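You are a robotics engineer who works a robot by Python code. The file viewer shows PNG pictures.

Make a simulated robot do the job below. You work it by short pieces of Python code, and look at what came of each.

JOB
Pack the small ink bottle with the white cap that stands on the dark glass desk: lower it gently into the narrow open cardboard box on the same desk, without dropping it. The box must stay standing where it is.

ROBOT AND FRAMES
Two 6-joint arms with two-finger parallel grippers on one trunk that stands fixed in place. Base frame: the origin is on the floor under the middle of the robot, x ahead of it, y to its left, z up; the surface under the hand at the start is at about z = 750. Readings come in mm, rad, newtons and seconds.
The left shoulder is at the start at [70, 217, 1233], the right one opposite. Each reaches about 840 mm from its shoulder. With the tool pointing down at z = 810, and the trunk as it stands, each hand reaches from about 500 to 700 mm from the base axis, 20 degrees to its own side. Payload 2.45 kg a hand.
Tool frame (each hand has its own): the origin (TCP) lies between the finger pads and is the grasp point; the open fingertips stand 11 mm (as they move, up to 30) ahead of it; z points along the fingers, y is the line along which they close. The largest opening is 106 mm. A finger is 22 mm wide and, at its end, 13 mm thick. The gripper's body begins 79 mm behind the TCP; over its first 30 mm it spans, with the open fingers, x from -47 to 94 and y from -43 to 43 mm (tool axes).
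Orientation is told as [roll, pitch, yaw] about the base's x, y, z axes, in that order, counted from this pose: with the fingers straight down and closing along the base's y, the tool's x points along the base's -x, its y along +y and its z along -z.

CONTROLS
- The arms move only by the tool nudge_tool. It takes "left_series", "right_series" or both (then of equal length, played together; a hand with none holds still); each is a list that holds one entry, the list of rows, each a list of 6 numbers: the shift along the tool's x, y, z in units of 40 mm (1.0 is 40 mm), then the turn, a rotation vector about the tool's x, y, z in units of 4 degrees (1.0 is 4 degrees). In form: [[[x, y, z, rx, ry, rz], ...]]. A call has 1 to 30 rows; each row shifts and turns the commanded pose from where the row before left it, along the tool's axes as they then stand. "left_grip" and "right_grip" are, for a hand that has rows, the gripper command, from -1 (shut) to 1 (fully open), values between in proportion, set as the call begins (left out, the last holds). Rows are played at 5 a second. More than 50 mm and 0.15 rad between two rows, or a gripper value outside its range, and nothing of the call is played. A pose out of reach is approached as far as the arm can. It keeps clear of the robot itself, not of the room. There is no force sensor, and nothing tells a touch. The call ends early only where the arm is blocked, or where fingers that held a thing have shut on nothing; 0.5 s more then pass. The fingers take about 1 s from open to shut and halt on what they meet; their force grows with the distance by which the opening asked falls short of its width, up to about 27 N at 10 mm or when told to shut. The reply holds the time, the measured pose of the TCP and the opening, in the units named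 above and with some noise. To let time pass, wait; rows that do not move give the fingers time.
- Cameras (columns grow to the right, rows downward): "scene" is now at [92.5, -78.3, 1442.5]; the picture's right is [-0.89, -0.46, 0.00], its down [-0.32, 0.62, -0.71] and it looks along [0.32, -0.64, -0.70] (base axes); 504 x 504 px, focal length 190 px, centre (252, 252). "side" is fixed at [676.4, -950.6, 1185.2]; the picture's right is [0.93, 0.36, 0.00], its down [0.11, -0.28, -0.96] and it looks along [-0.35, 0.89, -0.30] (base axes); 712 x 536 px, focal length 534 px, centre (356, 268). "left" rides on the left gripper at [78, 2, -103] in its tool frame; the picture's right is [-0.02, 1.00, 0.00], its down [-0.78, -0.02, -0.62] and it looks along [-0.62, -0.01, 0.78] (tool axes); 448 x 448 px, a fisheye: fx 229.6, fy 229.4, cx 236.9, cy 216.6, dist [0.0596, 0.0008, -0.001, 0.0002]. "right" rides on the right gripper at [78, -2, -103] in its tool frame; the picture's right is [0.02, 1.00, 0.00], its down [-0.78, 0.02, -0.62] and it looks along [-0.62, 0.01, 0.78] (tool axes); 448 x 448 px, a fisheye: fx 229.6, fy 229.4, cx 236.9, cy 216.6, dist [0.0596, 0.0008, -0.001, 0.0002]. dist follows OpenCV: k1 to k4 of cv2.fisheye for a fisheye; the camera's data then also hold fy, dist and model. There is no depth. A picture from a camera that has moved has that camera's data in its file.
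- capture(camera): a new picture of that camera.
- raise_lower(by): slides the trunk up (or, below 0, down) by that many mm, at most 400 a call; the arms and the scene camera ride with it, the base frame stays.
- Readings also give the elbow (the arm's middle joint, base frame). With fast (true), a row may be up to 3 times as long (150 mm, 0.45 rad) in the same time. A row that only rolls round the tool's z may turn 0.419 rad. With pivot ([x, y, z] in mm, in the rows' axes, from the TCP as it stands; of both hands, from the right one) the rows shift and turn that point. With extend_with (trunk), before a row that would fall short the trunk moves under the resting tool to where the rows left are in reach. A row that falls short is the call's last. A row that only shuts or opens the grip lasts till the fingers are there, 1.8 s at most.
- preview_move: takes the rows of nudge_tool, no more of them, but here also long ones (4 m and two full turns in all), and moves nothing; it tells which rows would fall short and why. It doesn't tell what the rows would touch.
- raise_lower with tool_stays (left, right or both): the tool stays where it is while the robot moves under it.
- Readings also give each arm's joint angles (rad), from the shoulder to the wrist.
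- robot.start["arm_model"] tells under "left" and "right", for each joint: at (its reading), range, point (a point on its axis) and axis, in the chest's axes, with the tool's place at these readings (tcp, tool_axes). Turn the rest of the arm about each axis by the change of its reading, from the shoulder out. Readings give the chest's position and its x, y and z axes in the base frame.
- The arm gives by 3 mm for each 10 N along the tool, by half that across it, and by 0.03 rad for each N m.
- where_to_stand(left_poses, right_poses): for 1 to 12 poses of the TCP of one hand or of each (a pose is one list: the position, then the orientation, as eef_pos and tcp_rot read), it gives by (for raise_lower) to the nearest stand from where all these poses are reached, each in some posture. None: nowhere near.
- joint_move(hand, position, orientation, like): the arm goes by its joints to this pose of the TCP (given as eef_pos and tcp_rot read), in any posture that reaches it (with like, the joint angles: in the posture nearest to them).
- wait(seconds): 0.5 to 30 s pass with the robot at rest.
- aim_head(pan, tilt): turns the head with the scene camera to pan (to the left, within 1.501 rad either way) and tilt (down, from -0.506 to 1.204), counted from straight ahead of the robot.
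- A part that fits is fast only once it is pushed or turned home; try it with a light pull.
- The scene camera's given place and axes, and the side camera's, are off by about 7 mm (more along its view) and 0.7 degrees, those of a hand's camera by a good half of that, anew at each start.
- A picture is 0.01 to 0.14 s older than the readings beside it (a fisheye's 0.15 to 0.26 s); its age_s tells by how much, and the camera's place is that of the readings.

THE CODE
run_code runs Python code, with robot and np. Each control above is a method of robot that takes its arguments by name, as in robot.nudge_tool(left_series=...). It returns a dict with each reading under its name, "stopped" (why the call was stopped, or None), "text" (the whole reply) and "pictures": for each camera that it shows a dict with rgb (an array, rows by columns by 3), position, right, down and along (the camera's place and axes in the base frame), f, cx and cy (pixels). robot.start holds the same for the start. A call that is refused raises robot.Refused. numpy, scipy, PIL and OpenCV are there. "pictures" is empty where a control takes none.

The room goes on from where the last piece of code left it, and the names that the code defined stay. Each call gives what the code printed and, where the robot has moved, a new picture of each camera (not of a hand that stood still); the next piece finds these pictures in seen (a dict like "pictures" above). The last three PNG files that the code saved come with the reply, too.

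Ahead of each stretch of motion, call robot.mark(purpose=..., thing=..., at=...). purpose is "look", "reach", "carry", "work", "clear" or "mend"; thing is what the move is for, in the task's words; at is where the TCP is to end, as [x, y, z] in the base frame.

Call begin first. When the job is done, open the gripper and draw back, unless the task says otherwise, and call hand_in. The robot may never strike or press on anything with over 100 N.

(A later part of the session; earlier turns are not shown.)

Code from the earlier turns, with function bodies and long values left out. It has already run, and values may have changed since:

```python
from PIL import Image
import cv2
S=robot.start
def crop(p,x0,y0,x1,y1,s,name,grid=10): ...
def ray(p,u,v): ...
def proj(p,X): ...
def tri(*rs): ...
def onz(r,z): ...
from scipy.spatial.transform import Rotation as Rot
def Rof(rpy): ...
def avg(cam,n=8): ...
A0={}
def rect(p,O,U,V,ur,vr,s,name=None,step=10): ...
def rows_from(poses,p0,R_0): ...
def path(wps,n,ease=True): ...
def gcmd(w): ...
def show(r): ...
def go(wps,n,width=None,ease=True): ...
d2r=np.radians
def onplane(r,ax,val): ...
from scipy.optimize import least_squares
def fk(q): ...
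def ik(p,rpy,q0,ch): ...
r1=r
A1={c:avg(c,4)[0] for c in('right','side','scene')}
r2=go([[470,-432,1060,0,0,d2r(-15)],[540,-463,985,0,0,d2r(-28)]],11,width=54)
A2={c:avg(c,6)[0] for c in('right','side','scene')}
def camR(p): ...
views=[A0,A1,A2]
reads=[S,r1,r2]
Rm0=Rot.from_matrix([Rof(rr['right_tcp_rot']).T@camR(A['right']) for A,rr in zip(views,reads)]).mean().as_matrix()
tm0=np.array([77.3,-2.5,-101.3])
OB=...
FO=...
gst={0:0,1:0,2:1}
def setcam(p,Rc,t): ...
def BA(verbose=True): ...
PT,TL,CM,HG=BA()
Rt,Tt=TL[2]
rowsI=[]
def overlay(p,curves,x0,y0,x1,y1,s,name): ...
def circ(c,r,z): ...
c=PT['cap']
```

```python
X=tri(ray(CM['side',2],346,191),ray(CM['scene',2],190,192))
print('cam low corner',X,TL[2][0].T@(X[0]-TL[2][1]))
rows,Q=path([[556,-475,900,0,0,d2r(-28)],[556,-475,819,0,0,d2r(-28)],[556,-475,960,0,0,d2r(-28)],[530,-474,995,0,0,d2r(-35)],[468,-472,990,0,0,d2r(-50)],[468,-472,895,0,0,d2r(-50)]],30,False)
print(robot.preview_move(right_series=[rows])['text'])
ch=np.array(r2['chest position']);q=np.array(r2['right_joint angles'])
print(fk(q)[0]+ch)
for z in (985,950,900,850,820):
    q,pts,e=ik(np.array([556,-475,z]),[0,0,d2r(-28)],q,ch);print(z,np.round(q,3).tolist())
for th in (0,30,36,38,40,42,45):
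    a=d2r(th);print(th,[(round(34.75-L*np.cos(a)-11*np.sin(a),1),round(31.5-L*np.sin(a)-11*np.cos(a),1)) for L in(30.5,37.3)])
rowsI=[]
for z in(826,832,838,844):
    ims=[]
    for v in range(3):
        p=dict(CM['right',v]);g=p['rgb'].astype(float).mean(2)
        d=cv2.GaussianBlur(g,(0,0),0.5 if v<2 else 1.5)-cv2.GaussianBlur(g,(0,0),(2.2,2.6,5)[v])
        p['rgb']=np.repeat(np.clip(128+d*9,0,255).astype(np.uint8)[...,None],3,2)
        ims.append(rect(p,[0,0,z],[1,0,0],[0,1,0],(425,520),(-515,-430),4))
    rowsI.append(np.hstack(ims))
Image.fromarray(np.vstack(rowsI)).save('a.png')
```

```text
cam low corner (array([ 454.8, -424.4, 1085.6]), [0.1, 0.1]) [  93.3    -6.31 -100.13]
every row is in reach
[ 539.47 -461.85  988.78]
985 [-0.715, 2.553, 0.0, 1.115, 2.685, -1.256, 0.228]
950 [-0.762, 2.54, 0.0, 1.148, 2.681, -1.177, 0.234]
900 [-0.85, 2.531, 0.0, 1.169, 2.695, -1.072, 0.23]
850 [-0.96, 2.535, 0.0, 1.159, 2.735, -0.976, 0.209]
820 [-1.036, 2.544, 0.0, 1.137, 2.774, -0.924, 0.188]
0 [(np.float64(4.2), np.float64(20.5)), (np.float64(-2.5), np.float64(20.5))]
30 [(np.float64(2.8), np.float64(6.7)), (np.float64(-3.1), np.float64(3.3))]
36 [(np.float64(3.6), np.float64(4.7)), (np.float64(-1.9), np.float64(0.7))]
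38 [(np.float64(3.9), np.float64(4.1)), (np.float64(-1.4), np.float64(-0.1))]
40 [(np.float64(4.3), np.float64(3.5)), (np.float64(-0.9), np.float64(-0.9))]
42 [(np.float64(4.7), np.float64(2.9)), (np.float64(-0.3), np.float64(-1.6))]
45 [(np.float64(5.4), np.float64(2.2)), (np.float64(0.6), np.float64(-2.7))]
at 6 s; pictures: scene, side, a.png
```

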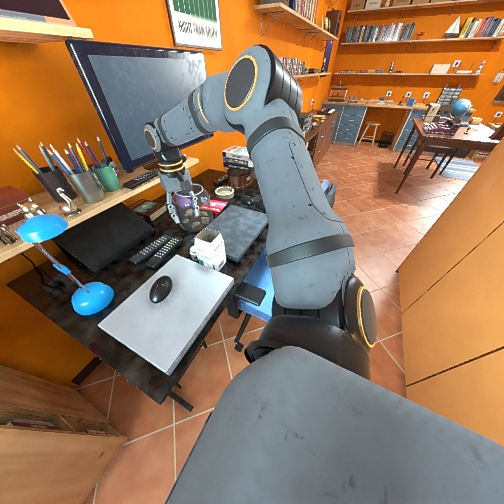

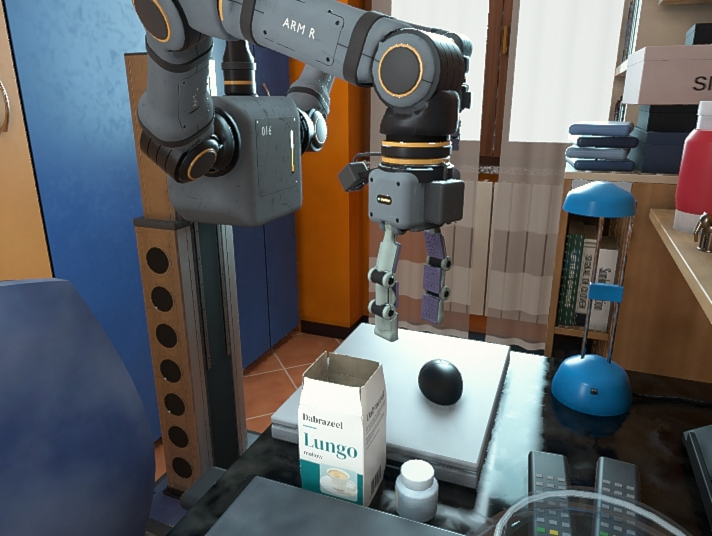

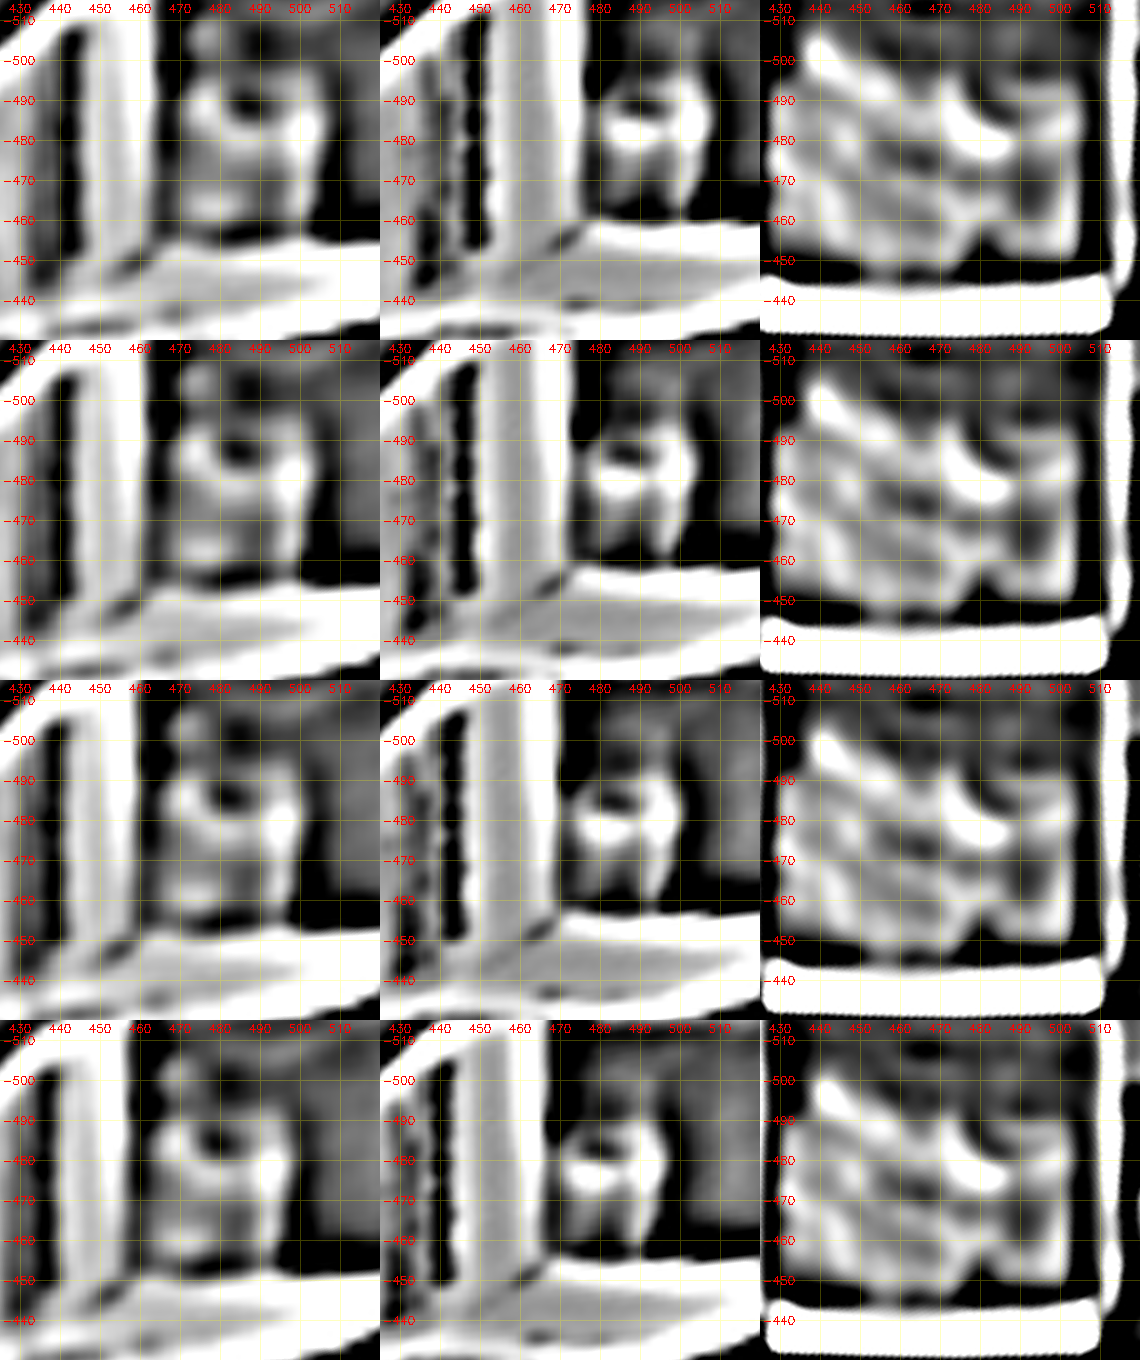

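```python
robot.mark(purpose='reach',thing='small ink bottle with the white cap',at=[556,-475,819])
r3=go([[555,-474.3,935,0,0,d2r(-28)],[556,-475,848,0,0,d2r(-28)]],9)
A3={c:avg(c,6)[0] for c in('right','side','scene')}
def calcams(A,rr):
    h=HG[0];Rt=Rof(rr['right_tcp_rot']);Tt=np.array(rr['right_eef_pos'])
    a=setcam(A['right'],Rt@Rot.from_rotvec(h[3:]/1000).as_matrix()@Rm0,Tt+Rt@(tm0+h[:3]))
    b=dict(CM['side',0]);b['rgb']=A['side']['rgb'];return a,b,Rt,Tt
a3,b3,Rt,Tt=calcams(A3,r3)
def fing(Rt,Tt,w,tip=29.3):
    o=[]
    for sy in(-1,1):
        o.append(np.array([Tt+Rt@[x,sy*w/2,tip] for x in np.linspace(-10.5,10.5,12)]))
        for sx in(-1,1): o.append(np.array([Tt+Rt@[sx*12.4,sy*(w/2+12.6)+2*np.cos(t),tip-31.4+2*np.sin(t)] for t in np.linspace(0,6.28,12)]))
    return o
cv=[circ(c,18,796)]+fing(Rt,Tt,54.2)
overlay(a3,cv,120,0,360,240,5,'a.png')
overlay(b3,cv,340,330,490,530,6,'b.png')
rect(a3,[0,0,796],[1,0,0],[0,1,0],(510,600),(-520,-430),8,'c.png')
```

```text
stopped None
clock 7.8
right_eef_pos [556.1, -473.9, 848.2]
right_tcp_rot [0.002, -0.002, -0.485]
right_gripper_width 54.2
right_joint angles [-0.946, 2.531, 0.0, 1.178, 2.724, -0.965, 0.213]
right_elbow [286.2, -383.0, 1226.1]
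chest position [3.3, 0.0, 1108.2]
at 8 s; pictures: scene, right, side, a.png, b.png, c.png
```

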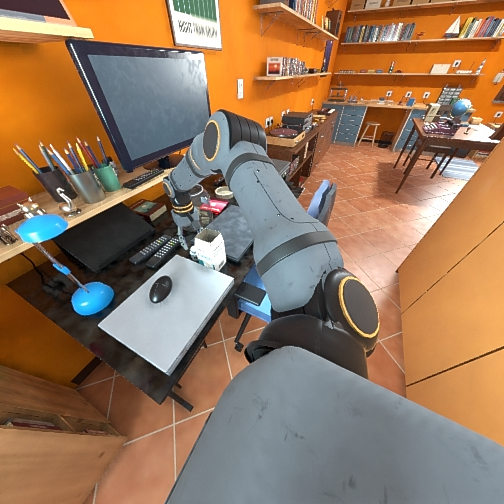

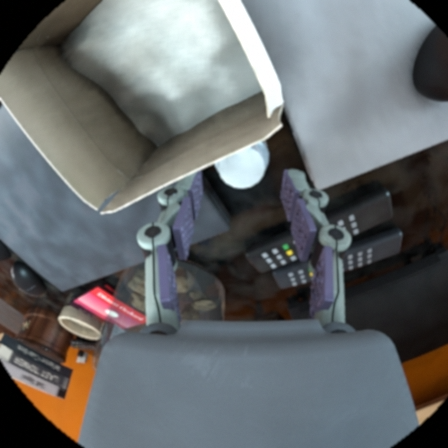

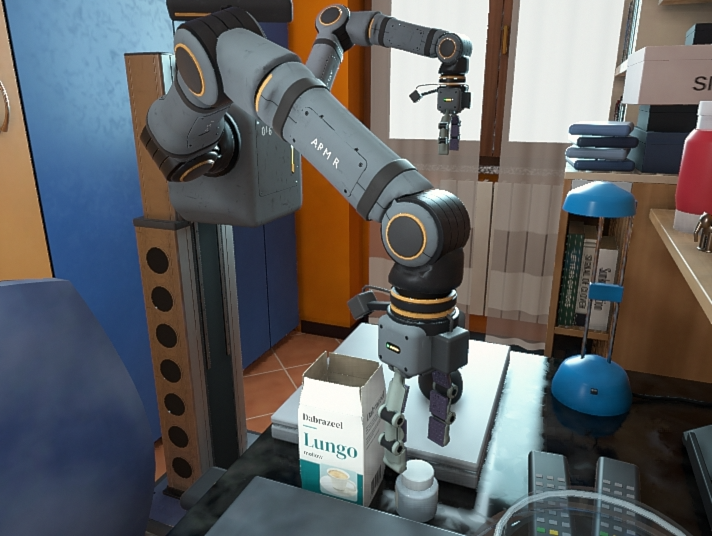

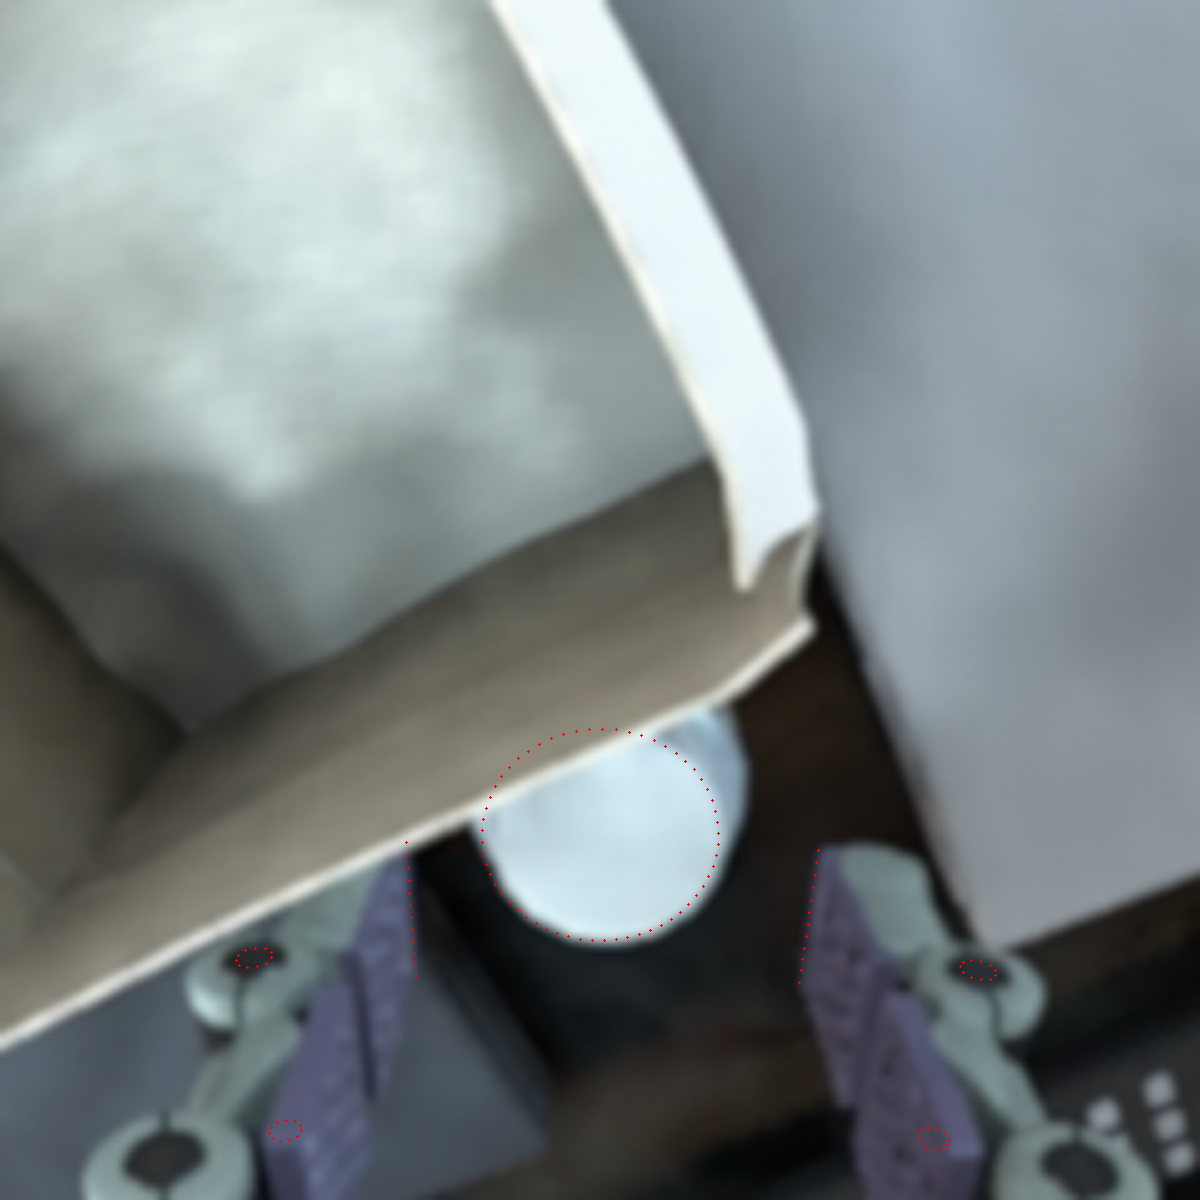

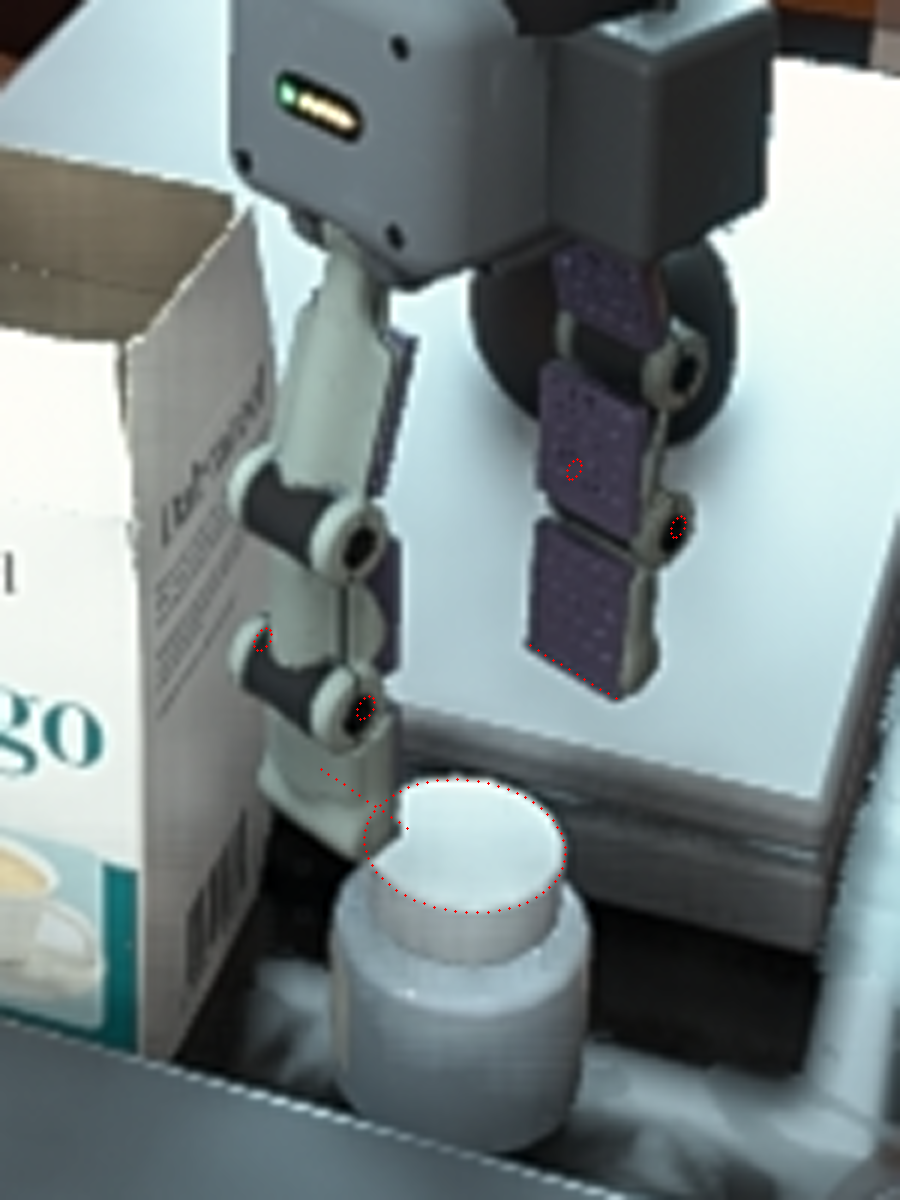

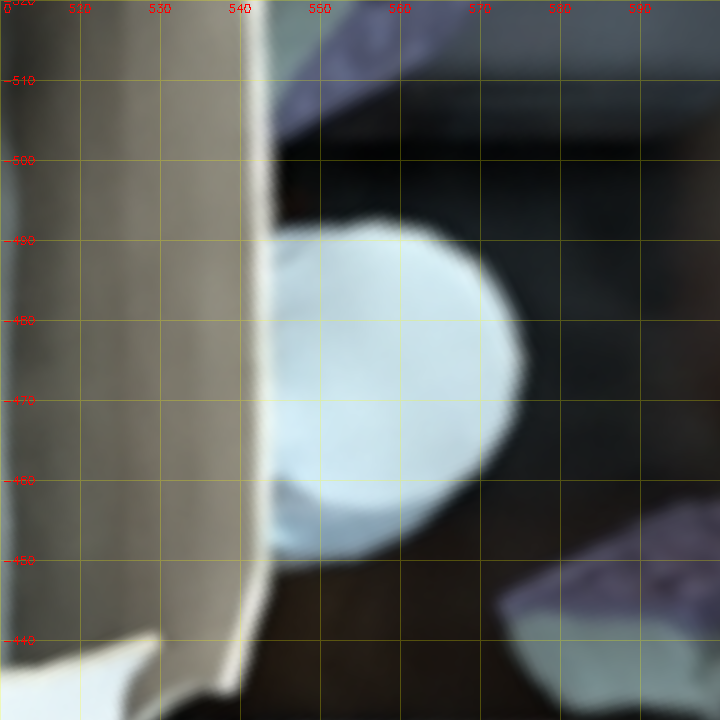

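```python
print('bump',tri(ray(a3,173.5,98),ray(CM['right',2],205,93),ray(CM['right',1],174.5,183)))
print('Bpp',tri(ray(a3,268.5,117.5),ray(CM['side',0],378.3,361.7)),'Bpm',tri(ray(a3,99,211),ray(CM['side',0],360,386.5)))
print('Bpp2',tri(ray(a3,282,125),ray(CM['side',0],381.5,363.5)))
rowsI=[]
for z in(826,832,838,844):
    ims=[]
    for p0,s1,s2 in((CM['right',1],.5,2.6),(CM['right',2],1.5,5),(a3,3,10)):
        p=dict(p0);g=p['rgb'].astype(float).mean(2)
        d=cv2.GaussianBlur(g,(0,0),s1)-cv2.GaussianBlur(g,(0,0),s2)
        p['rgb']=np.repeat(np.clip(128+d*9,0,255).astype(np.uint8)[...,None],3,2)
        ims.append(rect(p,[0,0,z],[1,0,0],[0,1,0],(425,520),(-515,-430),4))
    rowsI.append(np.hstack(ims))
Image.fromarray(np.vstack(rowsI)).save('a.png')
rect(a3,[0,0,900.5],[1,0,0],[0,1,0],(415,525),(-515,-410),9,'b.png')
```

```text
bump (array([ 486.6, -477.5,  838.6]), [0.6, 0.6, 0.6])
Bpp (array([ 499.5, -441.6,  899.8]), [0.5, 0.5]) Bpm (array([ 500.3, -500. ,  900.3]), [0.4, 0.4])
Bpp2 (array([ 503. , -439.5,  897.4]), [0.9, 0.9])
at 8 s; pictures: a.png, b.png
```

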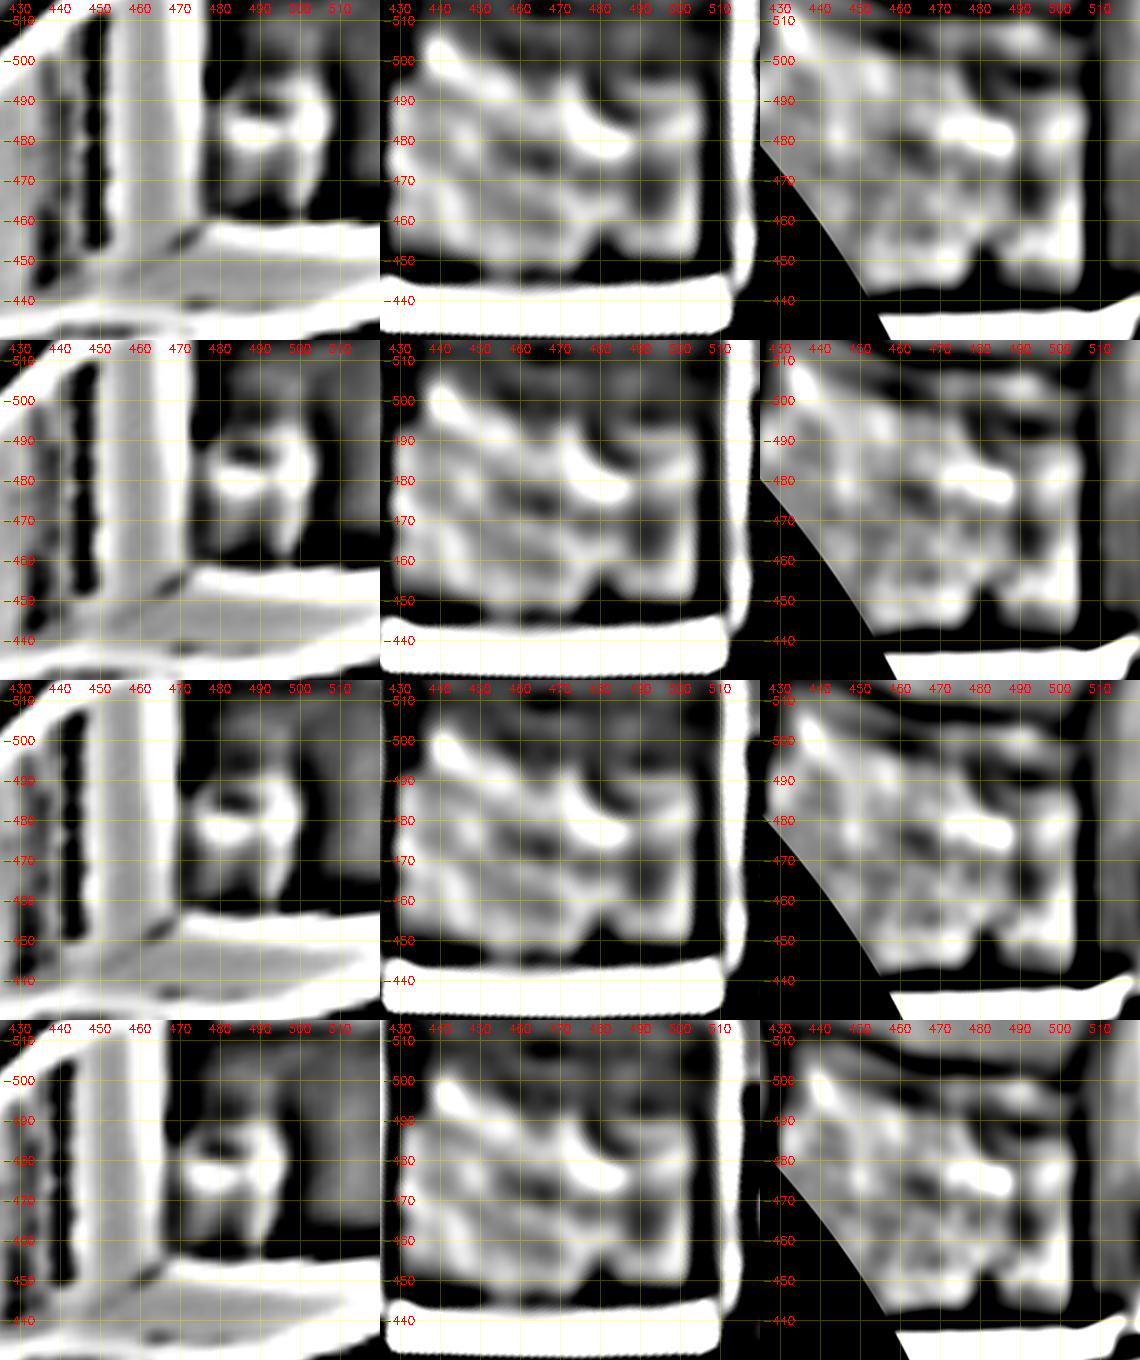

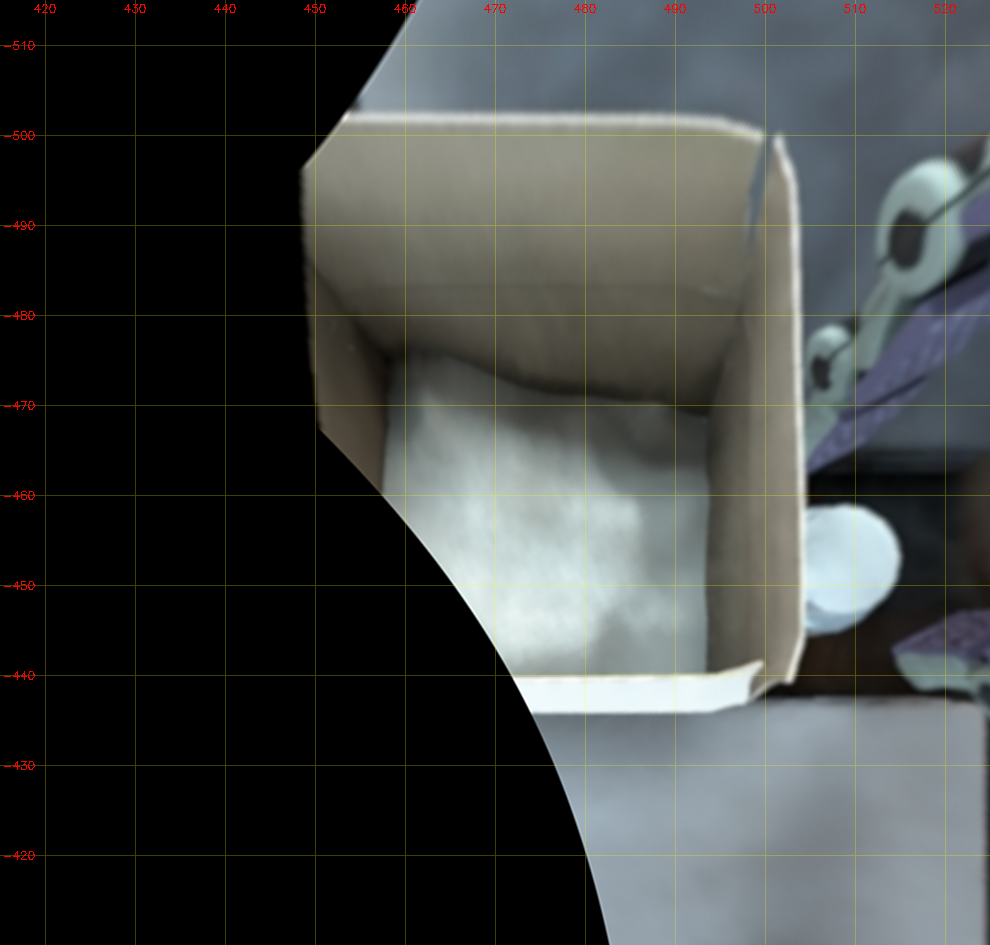

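```python
robot.mark(purpose='reach',thing='small ink bottle with the white cap',at=[556.8,-475,818.8])
r=go([[556.8,-475.2,818.8,0,0,d2r(-28)]],5)
r4=robot.nudge_tool(right_series=[[[0,0,0,0,0,0]]],right_grip=gcmd(27));show(r4)
A4={c_:avg(c_,4)[0] for c_ in('right','side','scene')}
a4,b4,Rt,Tt=calcams(A4,r4)
cv=[circ(c,18,796)]+fing(Rt,Tt,r4['right_gripper_width'],30.7)
overlay(b4,cv,365,410,475,530,9,'b.png')
rect(a4,Tt+Rt[:,0]*11,Rt[:,1],Rt[:,2],(-60,60),(-80,40),7,'a.png')
```

```text
stopped None
clock 9.2
right_eef_pos [557.2, -474.5, 818.1]
right_tcp_rot [0.001, -0.001, -0.485]
right_gripper_width 54.2
right_joint angles [-1.021, 2.543, 0.0, 1.154, 2.765, -0.918, 0.192]
right_elbow [296.8, -385.6, 1213.9]
chest position [3.4, 0.0, 1108.2]
stopped None
clock 9.9
right_eef_pos [557.1, -474.3, 817.9]
right_tcp_rot [0.001, -0.001, -0.485]
right_gripper_width 35.6
right_joint angles [-1.023, 2.543, 0.0, 1.152, 2.765, -0.92, 0.192]
right_elbow [296.8, -385.6, 1213.9]
chest position [3.3, 0.1, 1108.2]
at 10 s; pictures: scene, right, side, b.png, a.png
```

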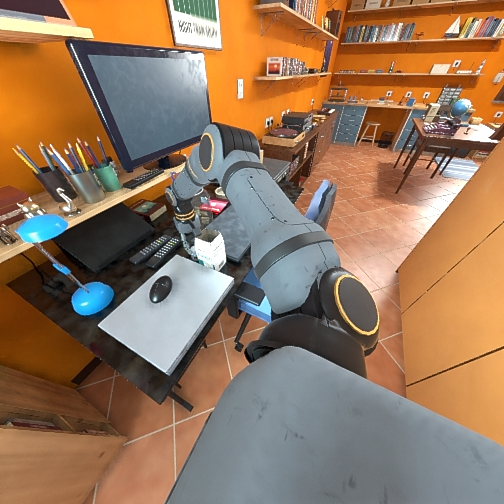

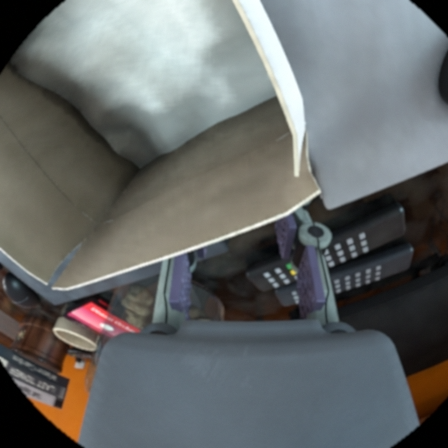

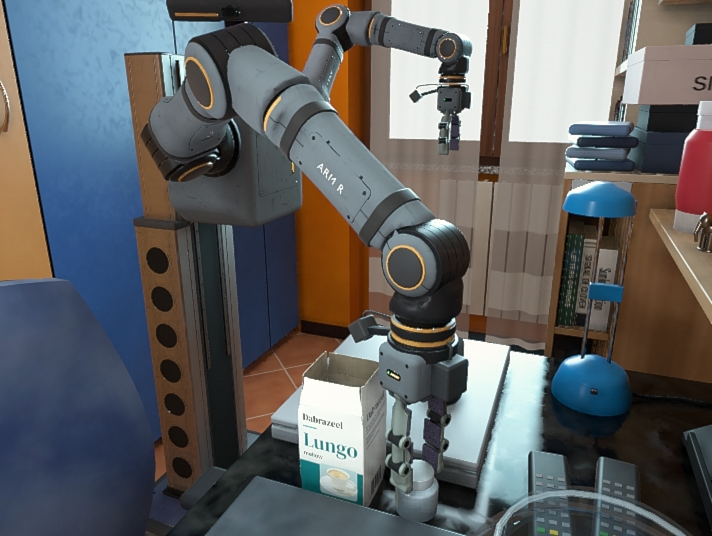

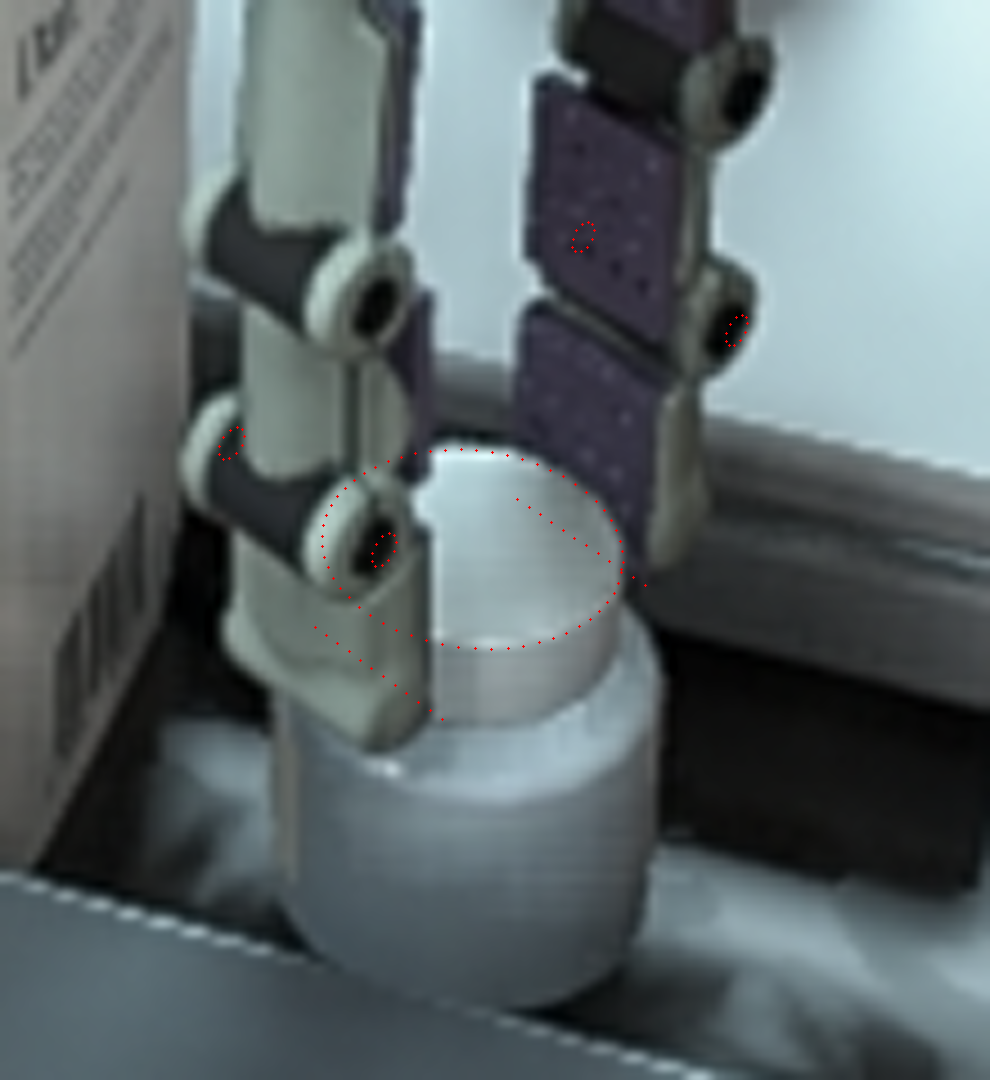

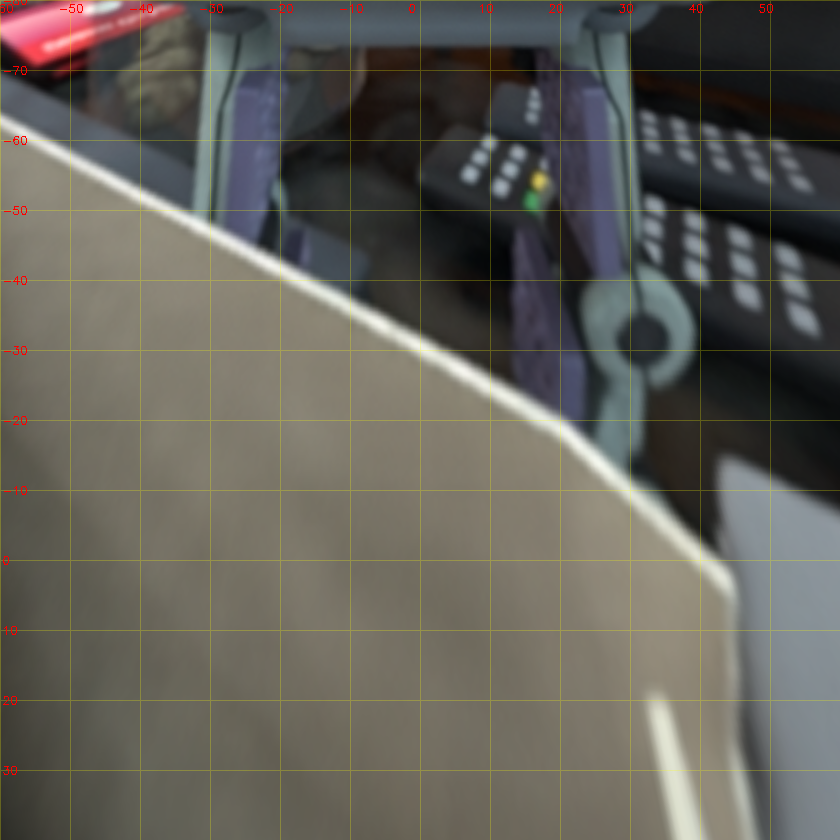

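```python
wps=[[556.5,-475,900,0,0,d2r(-28)],[552,-474.5,965,0,0,d2r(-31)],[528,-473.5,993,0,0,d2r(-37)],[490,-472,996,0,0,d2r(-46)],[468.3,-471.7,981,0,0,d2r(-50)]]
rows,Q=path(wps,17);print(Q[:,:3].round(0).tolist())
pv=robot.preview_move(right_series=[rows])['text'];print(pv)
if 'every row' in pv:
    robot.mark(purpose='carry',thing='small ink bottle into the narrow open cardboard box',at=[468.3,-471.5,909])
    r5=go(wps,17)
    A5={c_:avg(c_,6)[0] for c_ in('right','side','scene')}
    a5,b5,Rt,Tt=calcams(A5,r5)
    def bott(Tt): return [circ(Tt,18,Tt[2]-22),circ(Tt,23.5,Tt[2]-69)]
    cv=bott(Tt)+fing(Rt,Tt,r5['right_gripper_width'],30.7)
    overlay(b5,cv,285,250,405,410,7,'b.png')
    overlay(a5,cv,150,70,340,250,6,'a.png')
    rect(a5,[0,0,900.3],[1,0,0],[0,1,0],(415,525),(-525,-420),9,'c.png')
```

```text
[[557.0, -475.0, 825.0], [557.0, -475.0, 834.0], [557.0, -475.0, 846.0], [557.0, -475.0, 861.0], [557.0, -475.0, 877.0], [557.0, -475.0, 895.0], [556.0, -475.0, 915.0], [555.0, -475.0, 935.0], [553.0, -475.0, 955.0], [550.0, -474.0, 972.0], [536.0, -474.0, 989.0], [522.0, -473.0, 994.0], [505.0, -472.0, 995.0], [491.0, -472.0, 996.0], [480.0, -472.0, 993.0], [473.0, -472.0, 986.0], [468.0, -472.0, 981.0]]
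every row is in reach
stopped None
clock 13.7
right_eef_pos [468.6, -470.6, 981.4]
right_tcp_rot [0.0, -0.005, -0.866]
right_gripper_width 35.6
right_joint angles [-0.293, 2.244, 0.0, 1.581, 2.239, -1.267, 0.876]
right_elbow [155.2, -452.7, 1277.3]
chest position [2.6, -0.4, 1108.2]
at 14 s; pictures: scene, right, side, b.png, a.png, c.png
```

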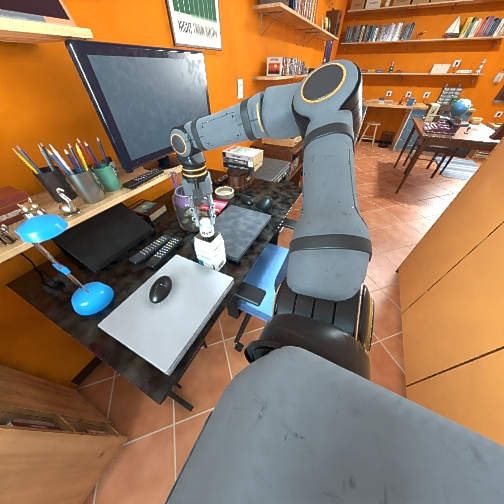

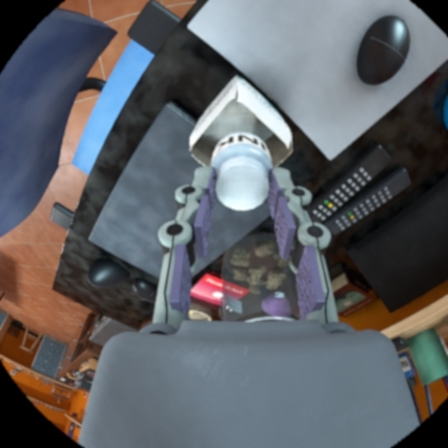

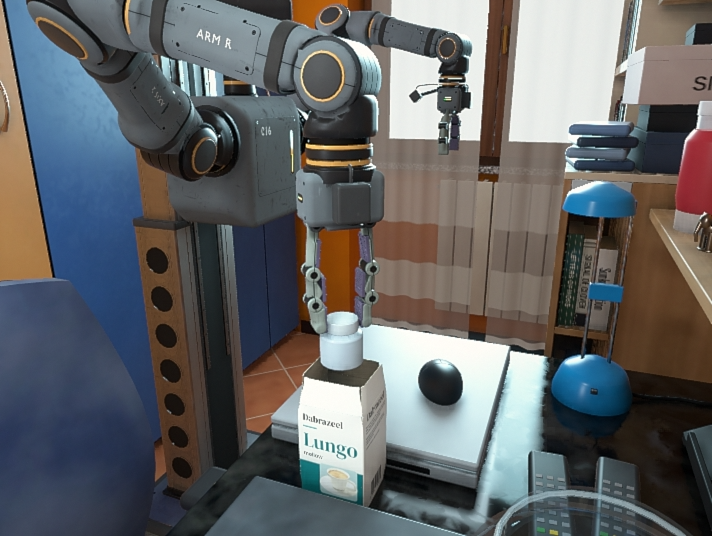

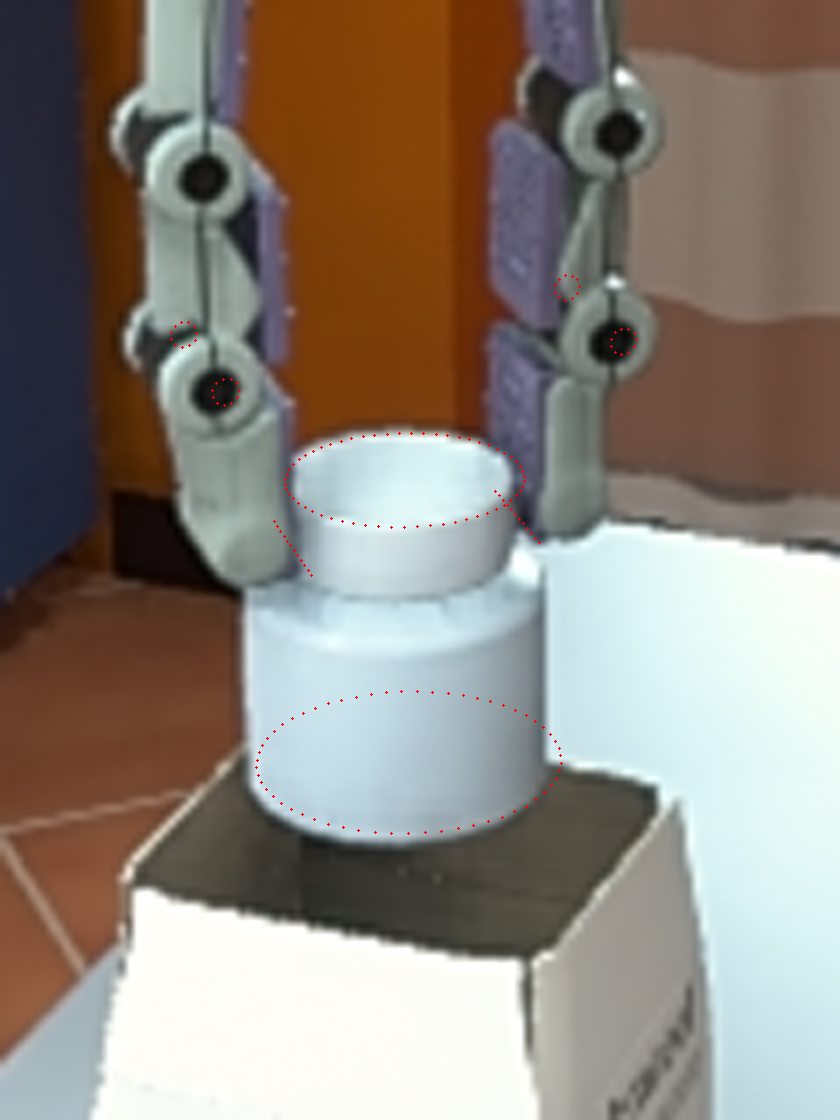

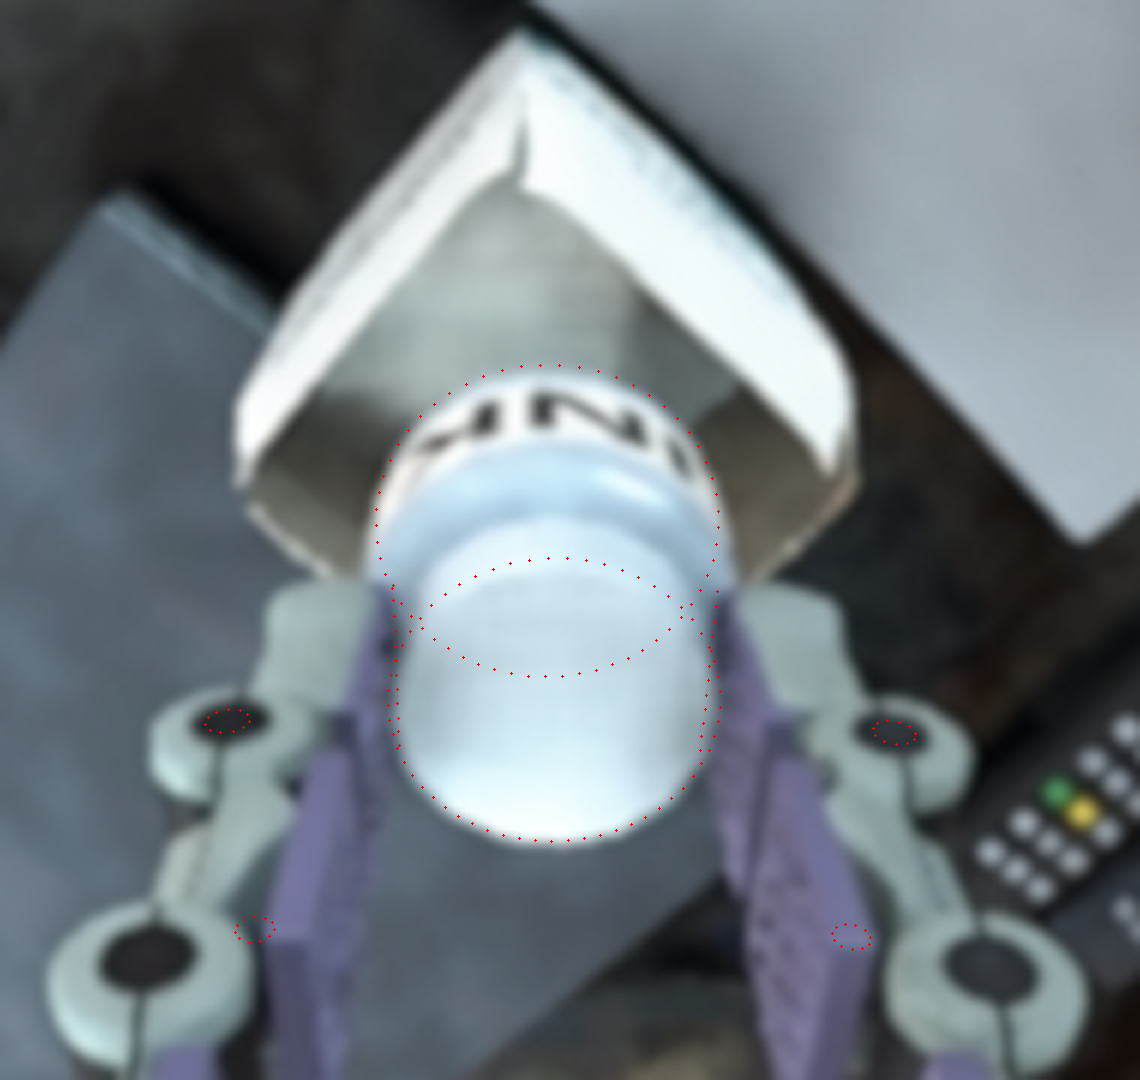

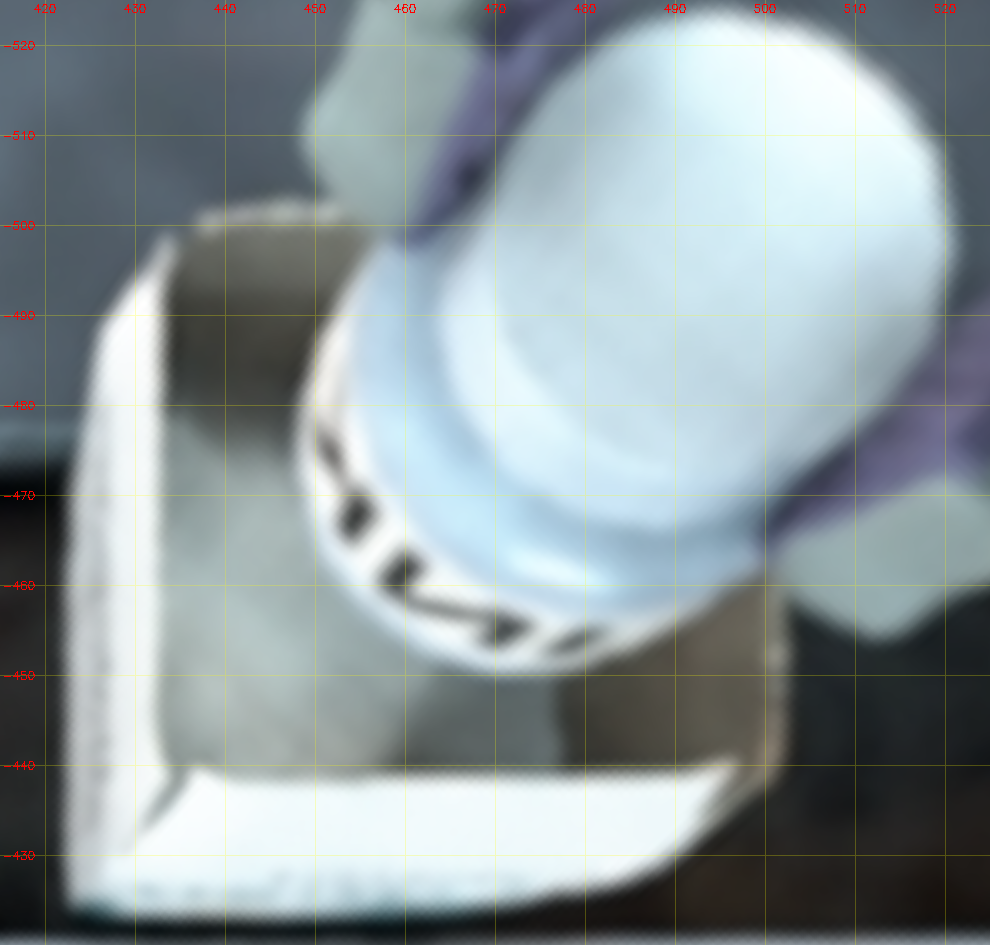

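```python
def samp(p,z,g):
    xs=np.arange(430,508,1.);ys=np.arange(-508,-435,1.)
    xx,yy=np.meshgrid(xs,ys);X=np.stack([xx.ravel(),yy.ravel(),np.full(xx.size,z)],1)
    px=proj(p,X).astype(np.float32)
    im=cv2.remap(g,px[:,0].reshape(xx.shape),px[:,1].reshape(xx.shape),cv2.INTER_LINEAR)
    o=p['position'];Y=o+(X-o)*((900.3-o[2])/(z-o[2]))
    ok=(Y[:,0]>435.5)&(Y[:,0]<501)&(Y[:,1]>-500)&(Y[:,1]<-442)&(px[:,1]>2)&(np.hypot(px[:,0]-237,px[:,1]-217)>-1)&(X[:,0]>434)&(X[:,0]<499)&(X[:,1]>-503)
    ok=ok.reshape(xx.shape).astype(np.float32)
    bl=lambda s: cv2.GaussianBlur(im*ok,(0,0),s)/(cv2.GaussianBlur(ok,(0,0),s)+1e-6)
    return (bl(1.5)-bl(5))*ok,ok,xx,yy
VV={'1':CM['right',1],'2':CM['right',2],'3':a3,'4':a4,'5':a5}
G={k:np.log(p['rgb'].astype(np.float32).mean(2)+10) for k,p in VV.items()}
zs=np.arange(820,861,1.)
SM={k:[samp(VV[k],z,G[k]) for z in zs] for k in VV}
for pr in(('2','3'),('2','4'),('2','5'),('3','5'),('4','5'),('1','2')):
    print(pr)
    for y in(-488,-478,-468,-458):
        line=''
        for x in(450,460,470,480,488):
            sc=[]
            for i in range(len(zs)):
                a,oa,xx,yy=SM[pr[0]][i];b,ob,_,_=SM[pr[1]][i]
                w=np.exp(-((xx-x)**2+(yy-y)**2)/(2*6.**2));m=w*oa*ob
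                if m.sum()<0.6*w.sum(): sc.append(-1);continue
                a_=a-(a*m).sum()/m.sum();b_=b-(b*m).sum()/m.sum()
                sc.append((m*a_*b_).sum()/np.sqrt((m*a_*a_).sum()*(m*b_*b_).sum()))
            i=int(np.argmax(sc));line+=f' {zs[i]:.0f}({sc[i]:.2f})' if sc[i]>0.5 else '     -    '
        print(y,line)
ims=[np.clip(128+SM[k][20][0]*2500,0,255).astype(np.uint8) for k in '2345']
Image.fromarray(cv2.resize(np.hstack(ims),None,fx=4,fy=4,interpolation=cv2.INTER_CUBIC)).save('a.png')
```

```text
('2', '3')
-488  849(0.95) 844(0.92) 831(0.91) 826(0.87) 820(0.80)
-478  833(0.87) 839(0.88) 837(0.92) 835(0.89) 827(0.88)
-468  832(0.77) 836(0.81) 840(0.92) 835(0.92) 828(0.95)
-458  834(0.56) 827(0.59) 820(0.82) 820(0.90) 835(0.90)
('2', '4')
-488  845(0.86) 849(0.85) 835(0.85) 830(0.70) 823(0.57)
-478  836(0.81) 838(0.82) 838(0.89) 839(0.78) 832(0.72)
-468  838(0.64) 839(0.71) 842(0.88) 839(0.87) 835(0.92)
-458      -     825(0.68) 820(0.81) 820(0.89) 826(0.88)
('2', '5')
-488  834(0.74)     -         -         -         -    
-478      -         -         -         -         -    
-468      -         -         -         -         -    
-458      -         -         -         -         -    
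('3', '5')
-488  842(0.65)     -         -         -         -    
-478      -     822(0.55)     -         -         -    
-468      -         -         -         -         -    
-458      -         -         -         -         -    
('4', '5')
-488  847(0.57)     -         -         -     840(0.56)
-478      -         -         -         -     855(0.53)
-468      -         -         -         -         -    
-458      -         -         -         -         -    
('1', '2')
-488      -         -         -     838(0.82) 836(0.85)
-478      -         -     841(0.60) 838(0.92) 836(0.90)
-468      -         -         -     834(0.82) 830(0.87)
-458      -         -         -         -     855(0.70)
at 14 s; pictures: a.png
```

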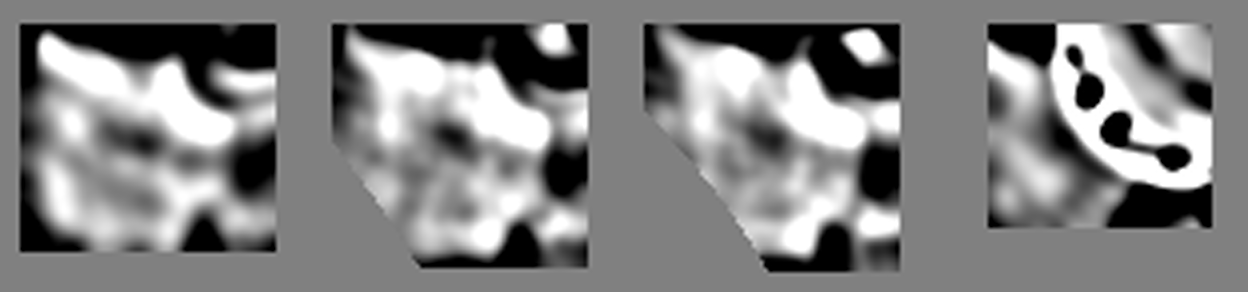

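```python
robot.mark(purpose='carry',thing='small ink bottle into the narrow open cardboard box',at=[468.3,-471.3,909])
r6=go([[468.3,-471.5,915,0,0,d2r(-50)]],12)
def look(rr,ref=None):
    A={c_:avg(c_,6)[0] for c_ in('right','side','scene')}
    a,b,Rt,Tt=calcams(A,rr)
    rim=[np.array([PT[k] for k in('Bmm','Bpm','Bpp','Bmp','Bmp2')])]
    cv=[circ(Tt,18,Tt[2]-22)]+fing(Rt,Tt,rr['right_gripper_width'],30.7)+rim
    overlay(b,cv,285,310,405,430,8,'b.png')
    overlay(a,cv,140,90,350,270,6,'a.png')
    rect(a,[0,0,900.3],[1,0,0],[0,1,0],(415,525),(-525,-420),8,'c.png')
    return A,a,b
A6,a6,b6=look(r6)
def shift(p,q,x0,y0,x1,y1):
    f=lambda s:cv2.cvtColor(np.ascontiguousarray(s['rgb'][y0:y1,x0:x1]),cv2.COLOR_RGB2GRAY).astype(np.float32)
    cc,W=cv2.findTransformECC(f(p),f(q),np.eye(2,3,dtype=np.float32),cv2.MOTION_TRANSLATION,(3,100,1e-6),None,1)
    return round(cc,3),W[:,2].round(2)
print('box shift',shift(A0['side'],A6['side'],299,408,362,460),'label shift',shift(A5['right'],A6['right'],222,132,262,146))
```

```text
stopped None
clock 16.5
right_eef_pos [468.7, -470.4, 915.2]
right_tcp_rot [0.0, -0.003, -0.865]
right_gripper_width 35.6
right_joint angles [-0.408, 2.19, 0.0, 1.62, 2.168, -1.131, 0.913]
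right_elbow [164.7, -458.0, 1256.5]
chest position [2.9, -0.3, 1108.2]
Traceback (most recent call last):
  File "code17", line 18, in <module>
    print('box shift',shift(A0['side'],A6['side'],299,408,362,460),'label shift',shift(A5['right'],A6['right'],222,132,262,146))
                                                                                 ~~~~~^^^^^^^^^^^^^^^^^^^^^^^^^^^^^^^^^^^^^^^^^
  File "code17", line 16, in shift
    cc,W=cv2.findTransformECC(f(p),f(q),np.eye(2,3,dtype=np.float32),cv2.MOTION_TRANSLATION,(3,100,1e-6),None,1)
         ~~~~~~~~~~~~~~~~~~~~^^^^^^^^^^^^^^^^^^^^^^^^^^^^^^^^^^^^^^^^^^^^^^^^^^^^^^^^^^^^^^^^^^^^^^^^^^^^^^^^^^^
cv2.error: OpenCV(4.12.0) /io/opencv/modules/video/src/ecc.cpp:589: error: (-7:Iterations do not converge) The algorithm stopped before its convergence. The correlation is going to be minimized. Images may be uncorrelated or non-overlapped in function 'findTransformECC'
at 17 s; pictures: scene, right, side, b.png, a.png, c.png
```

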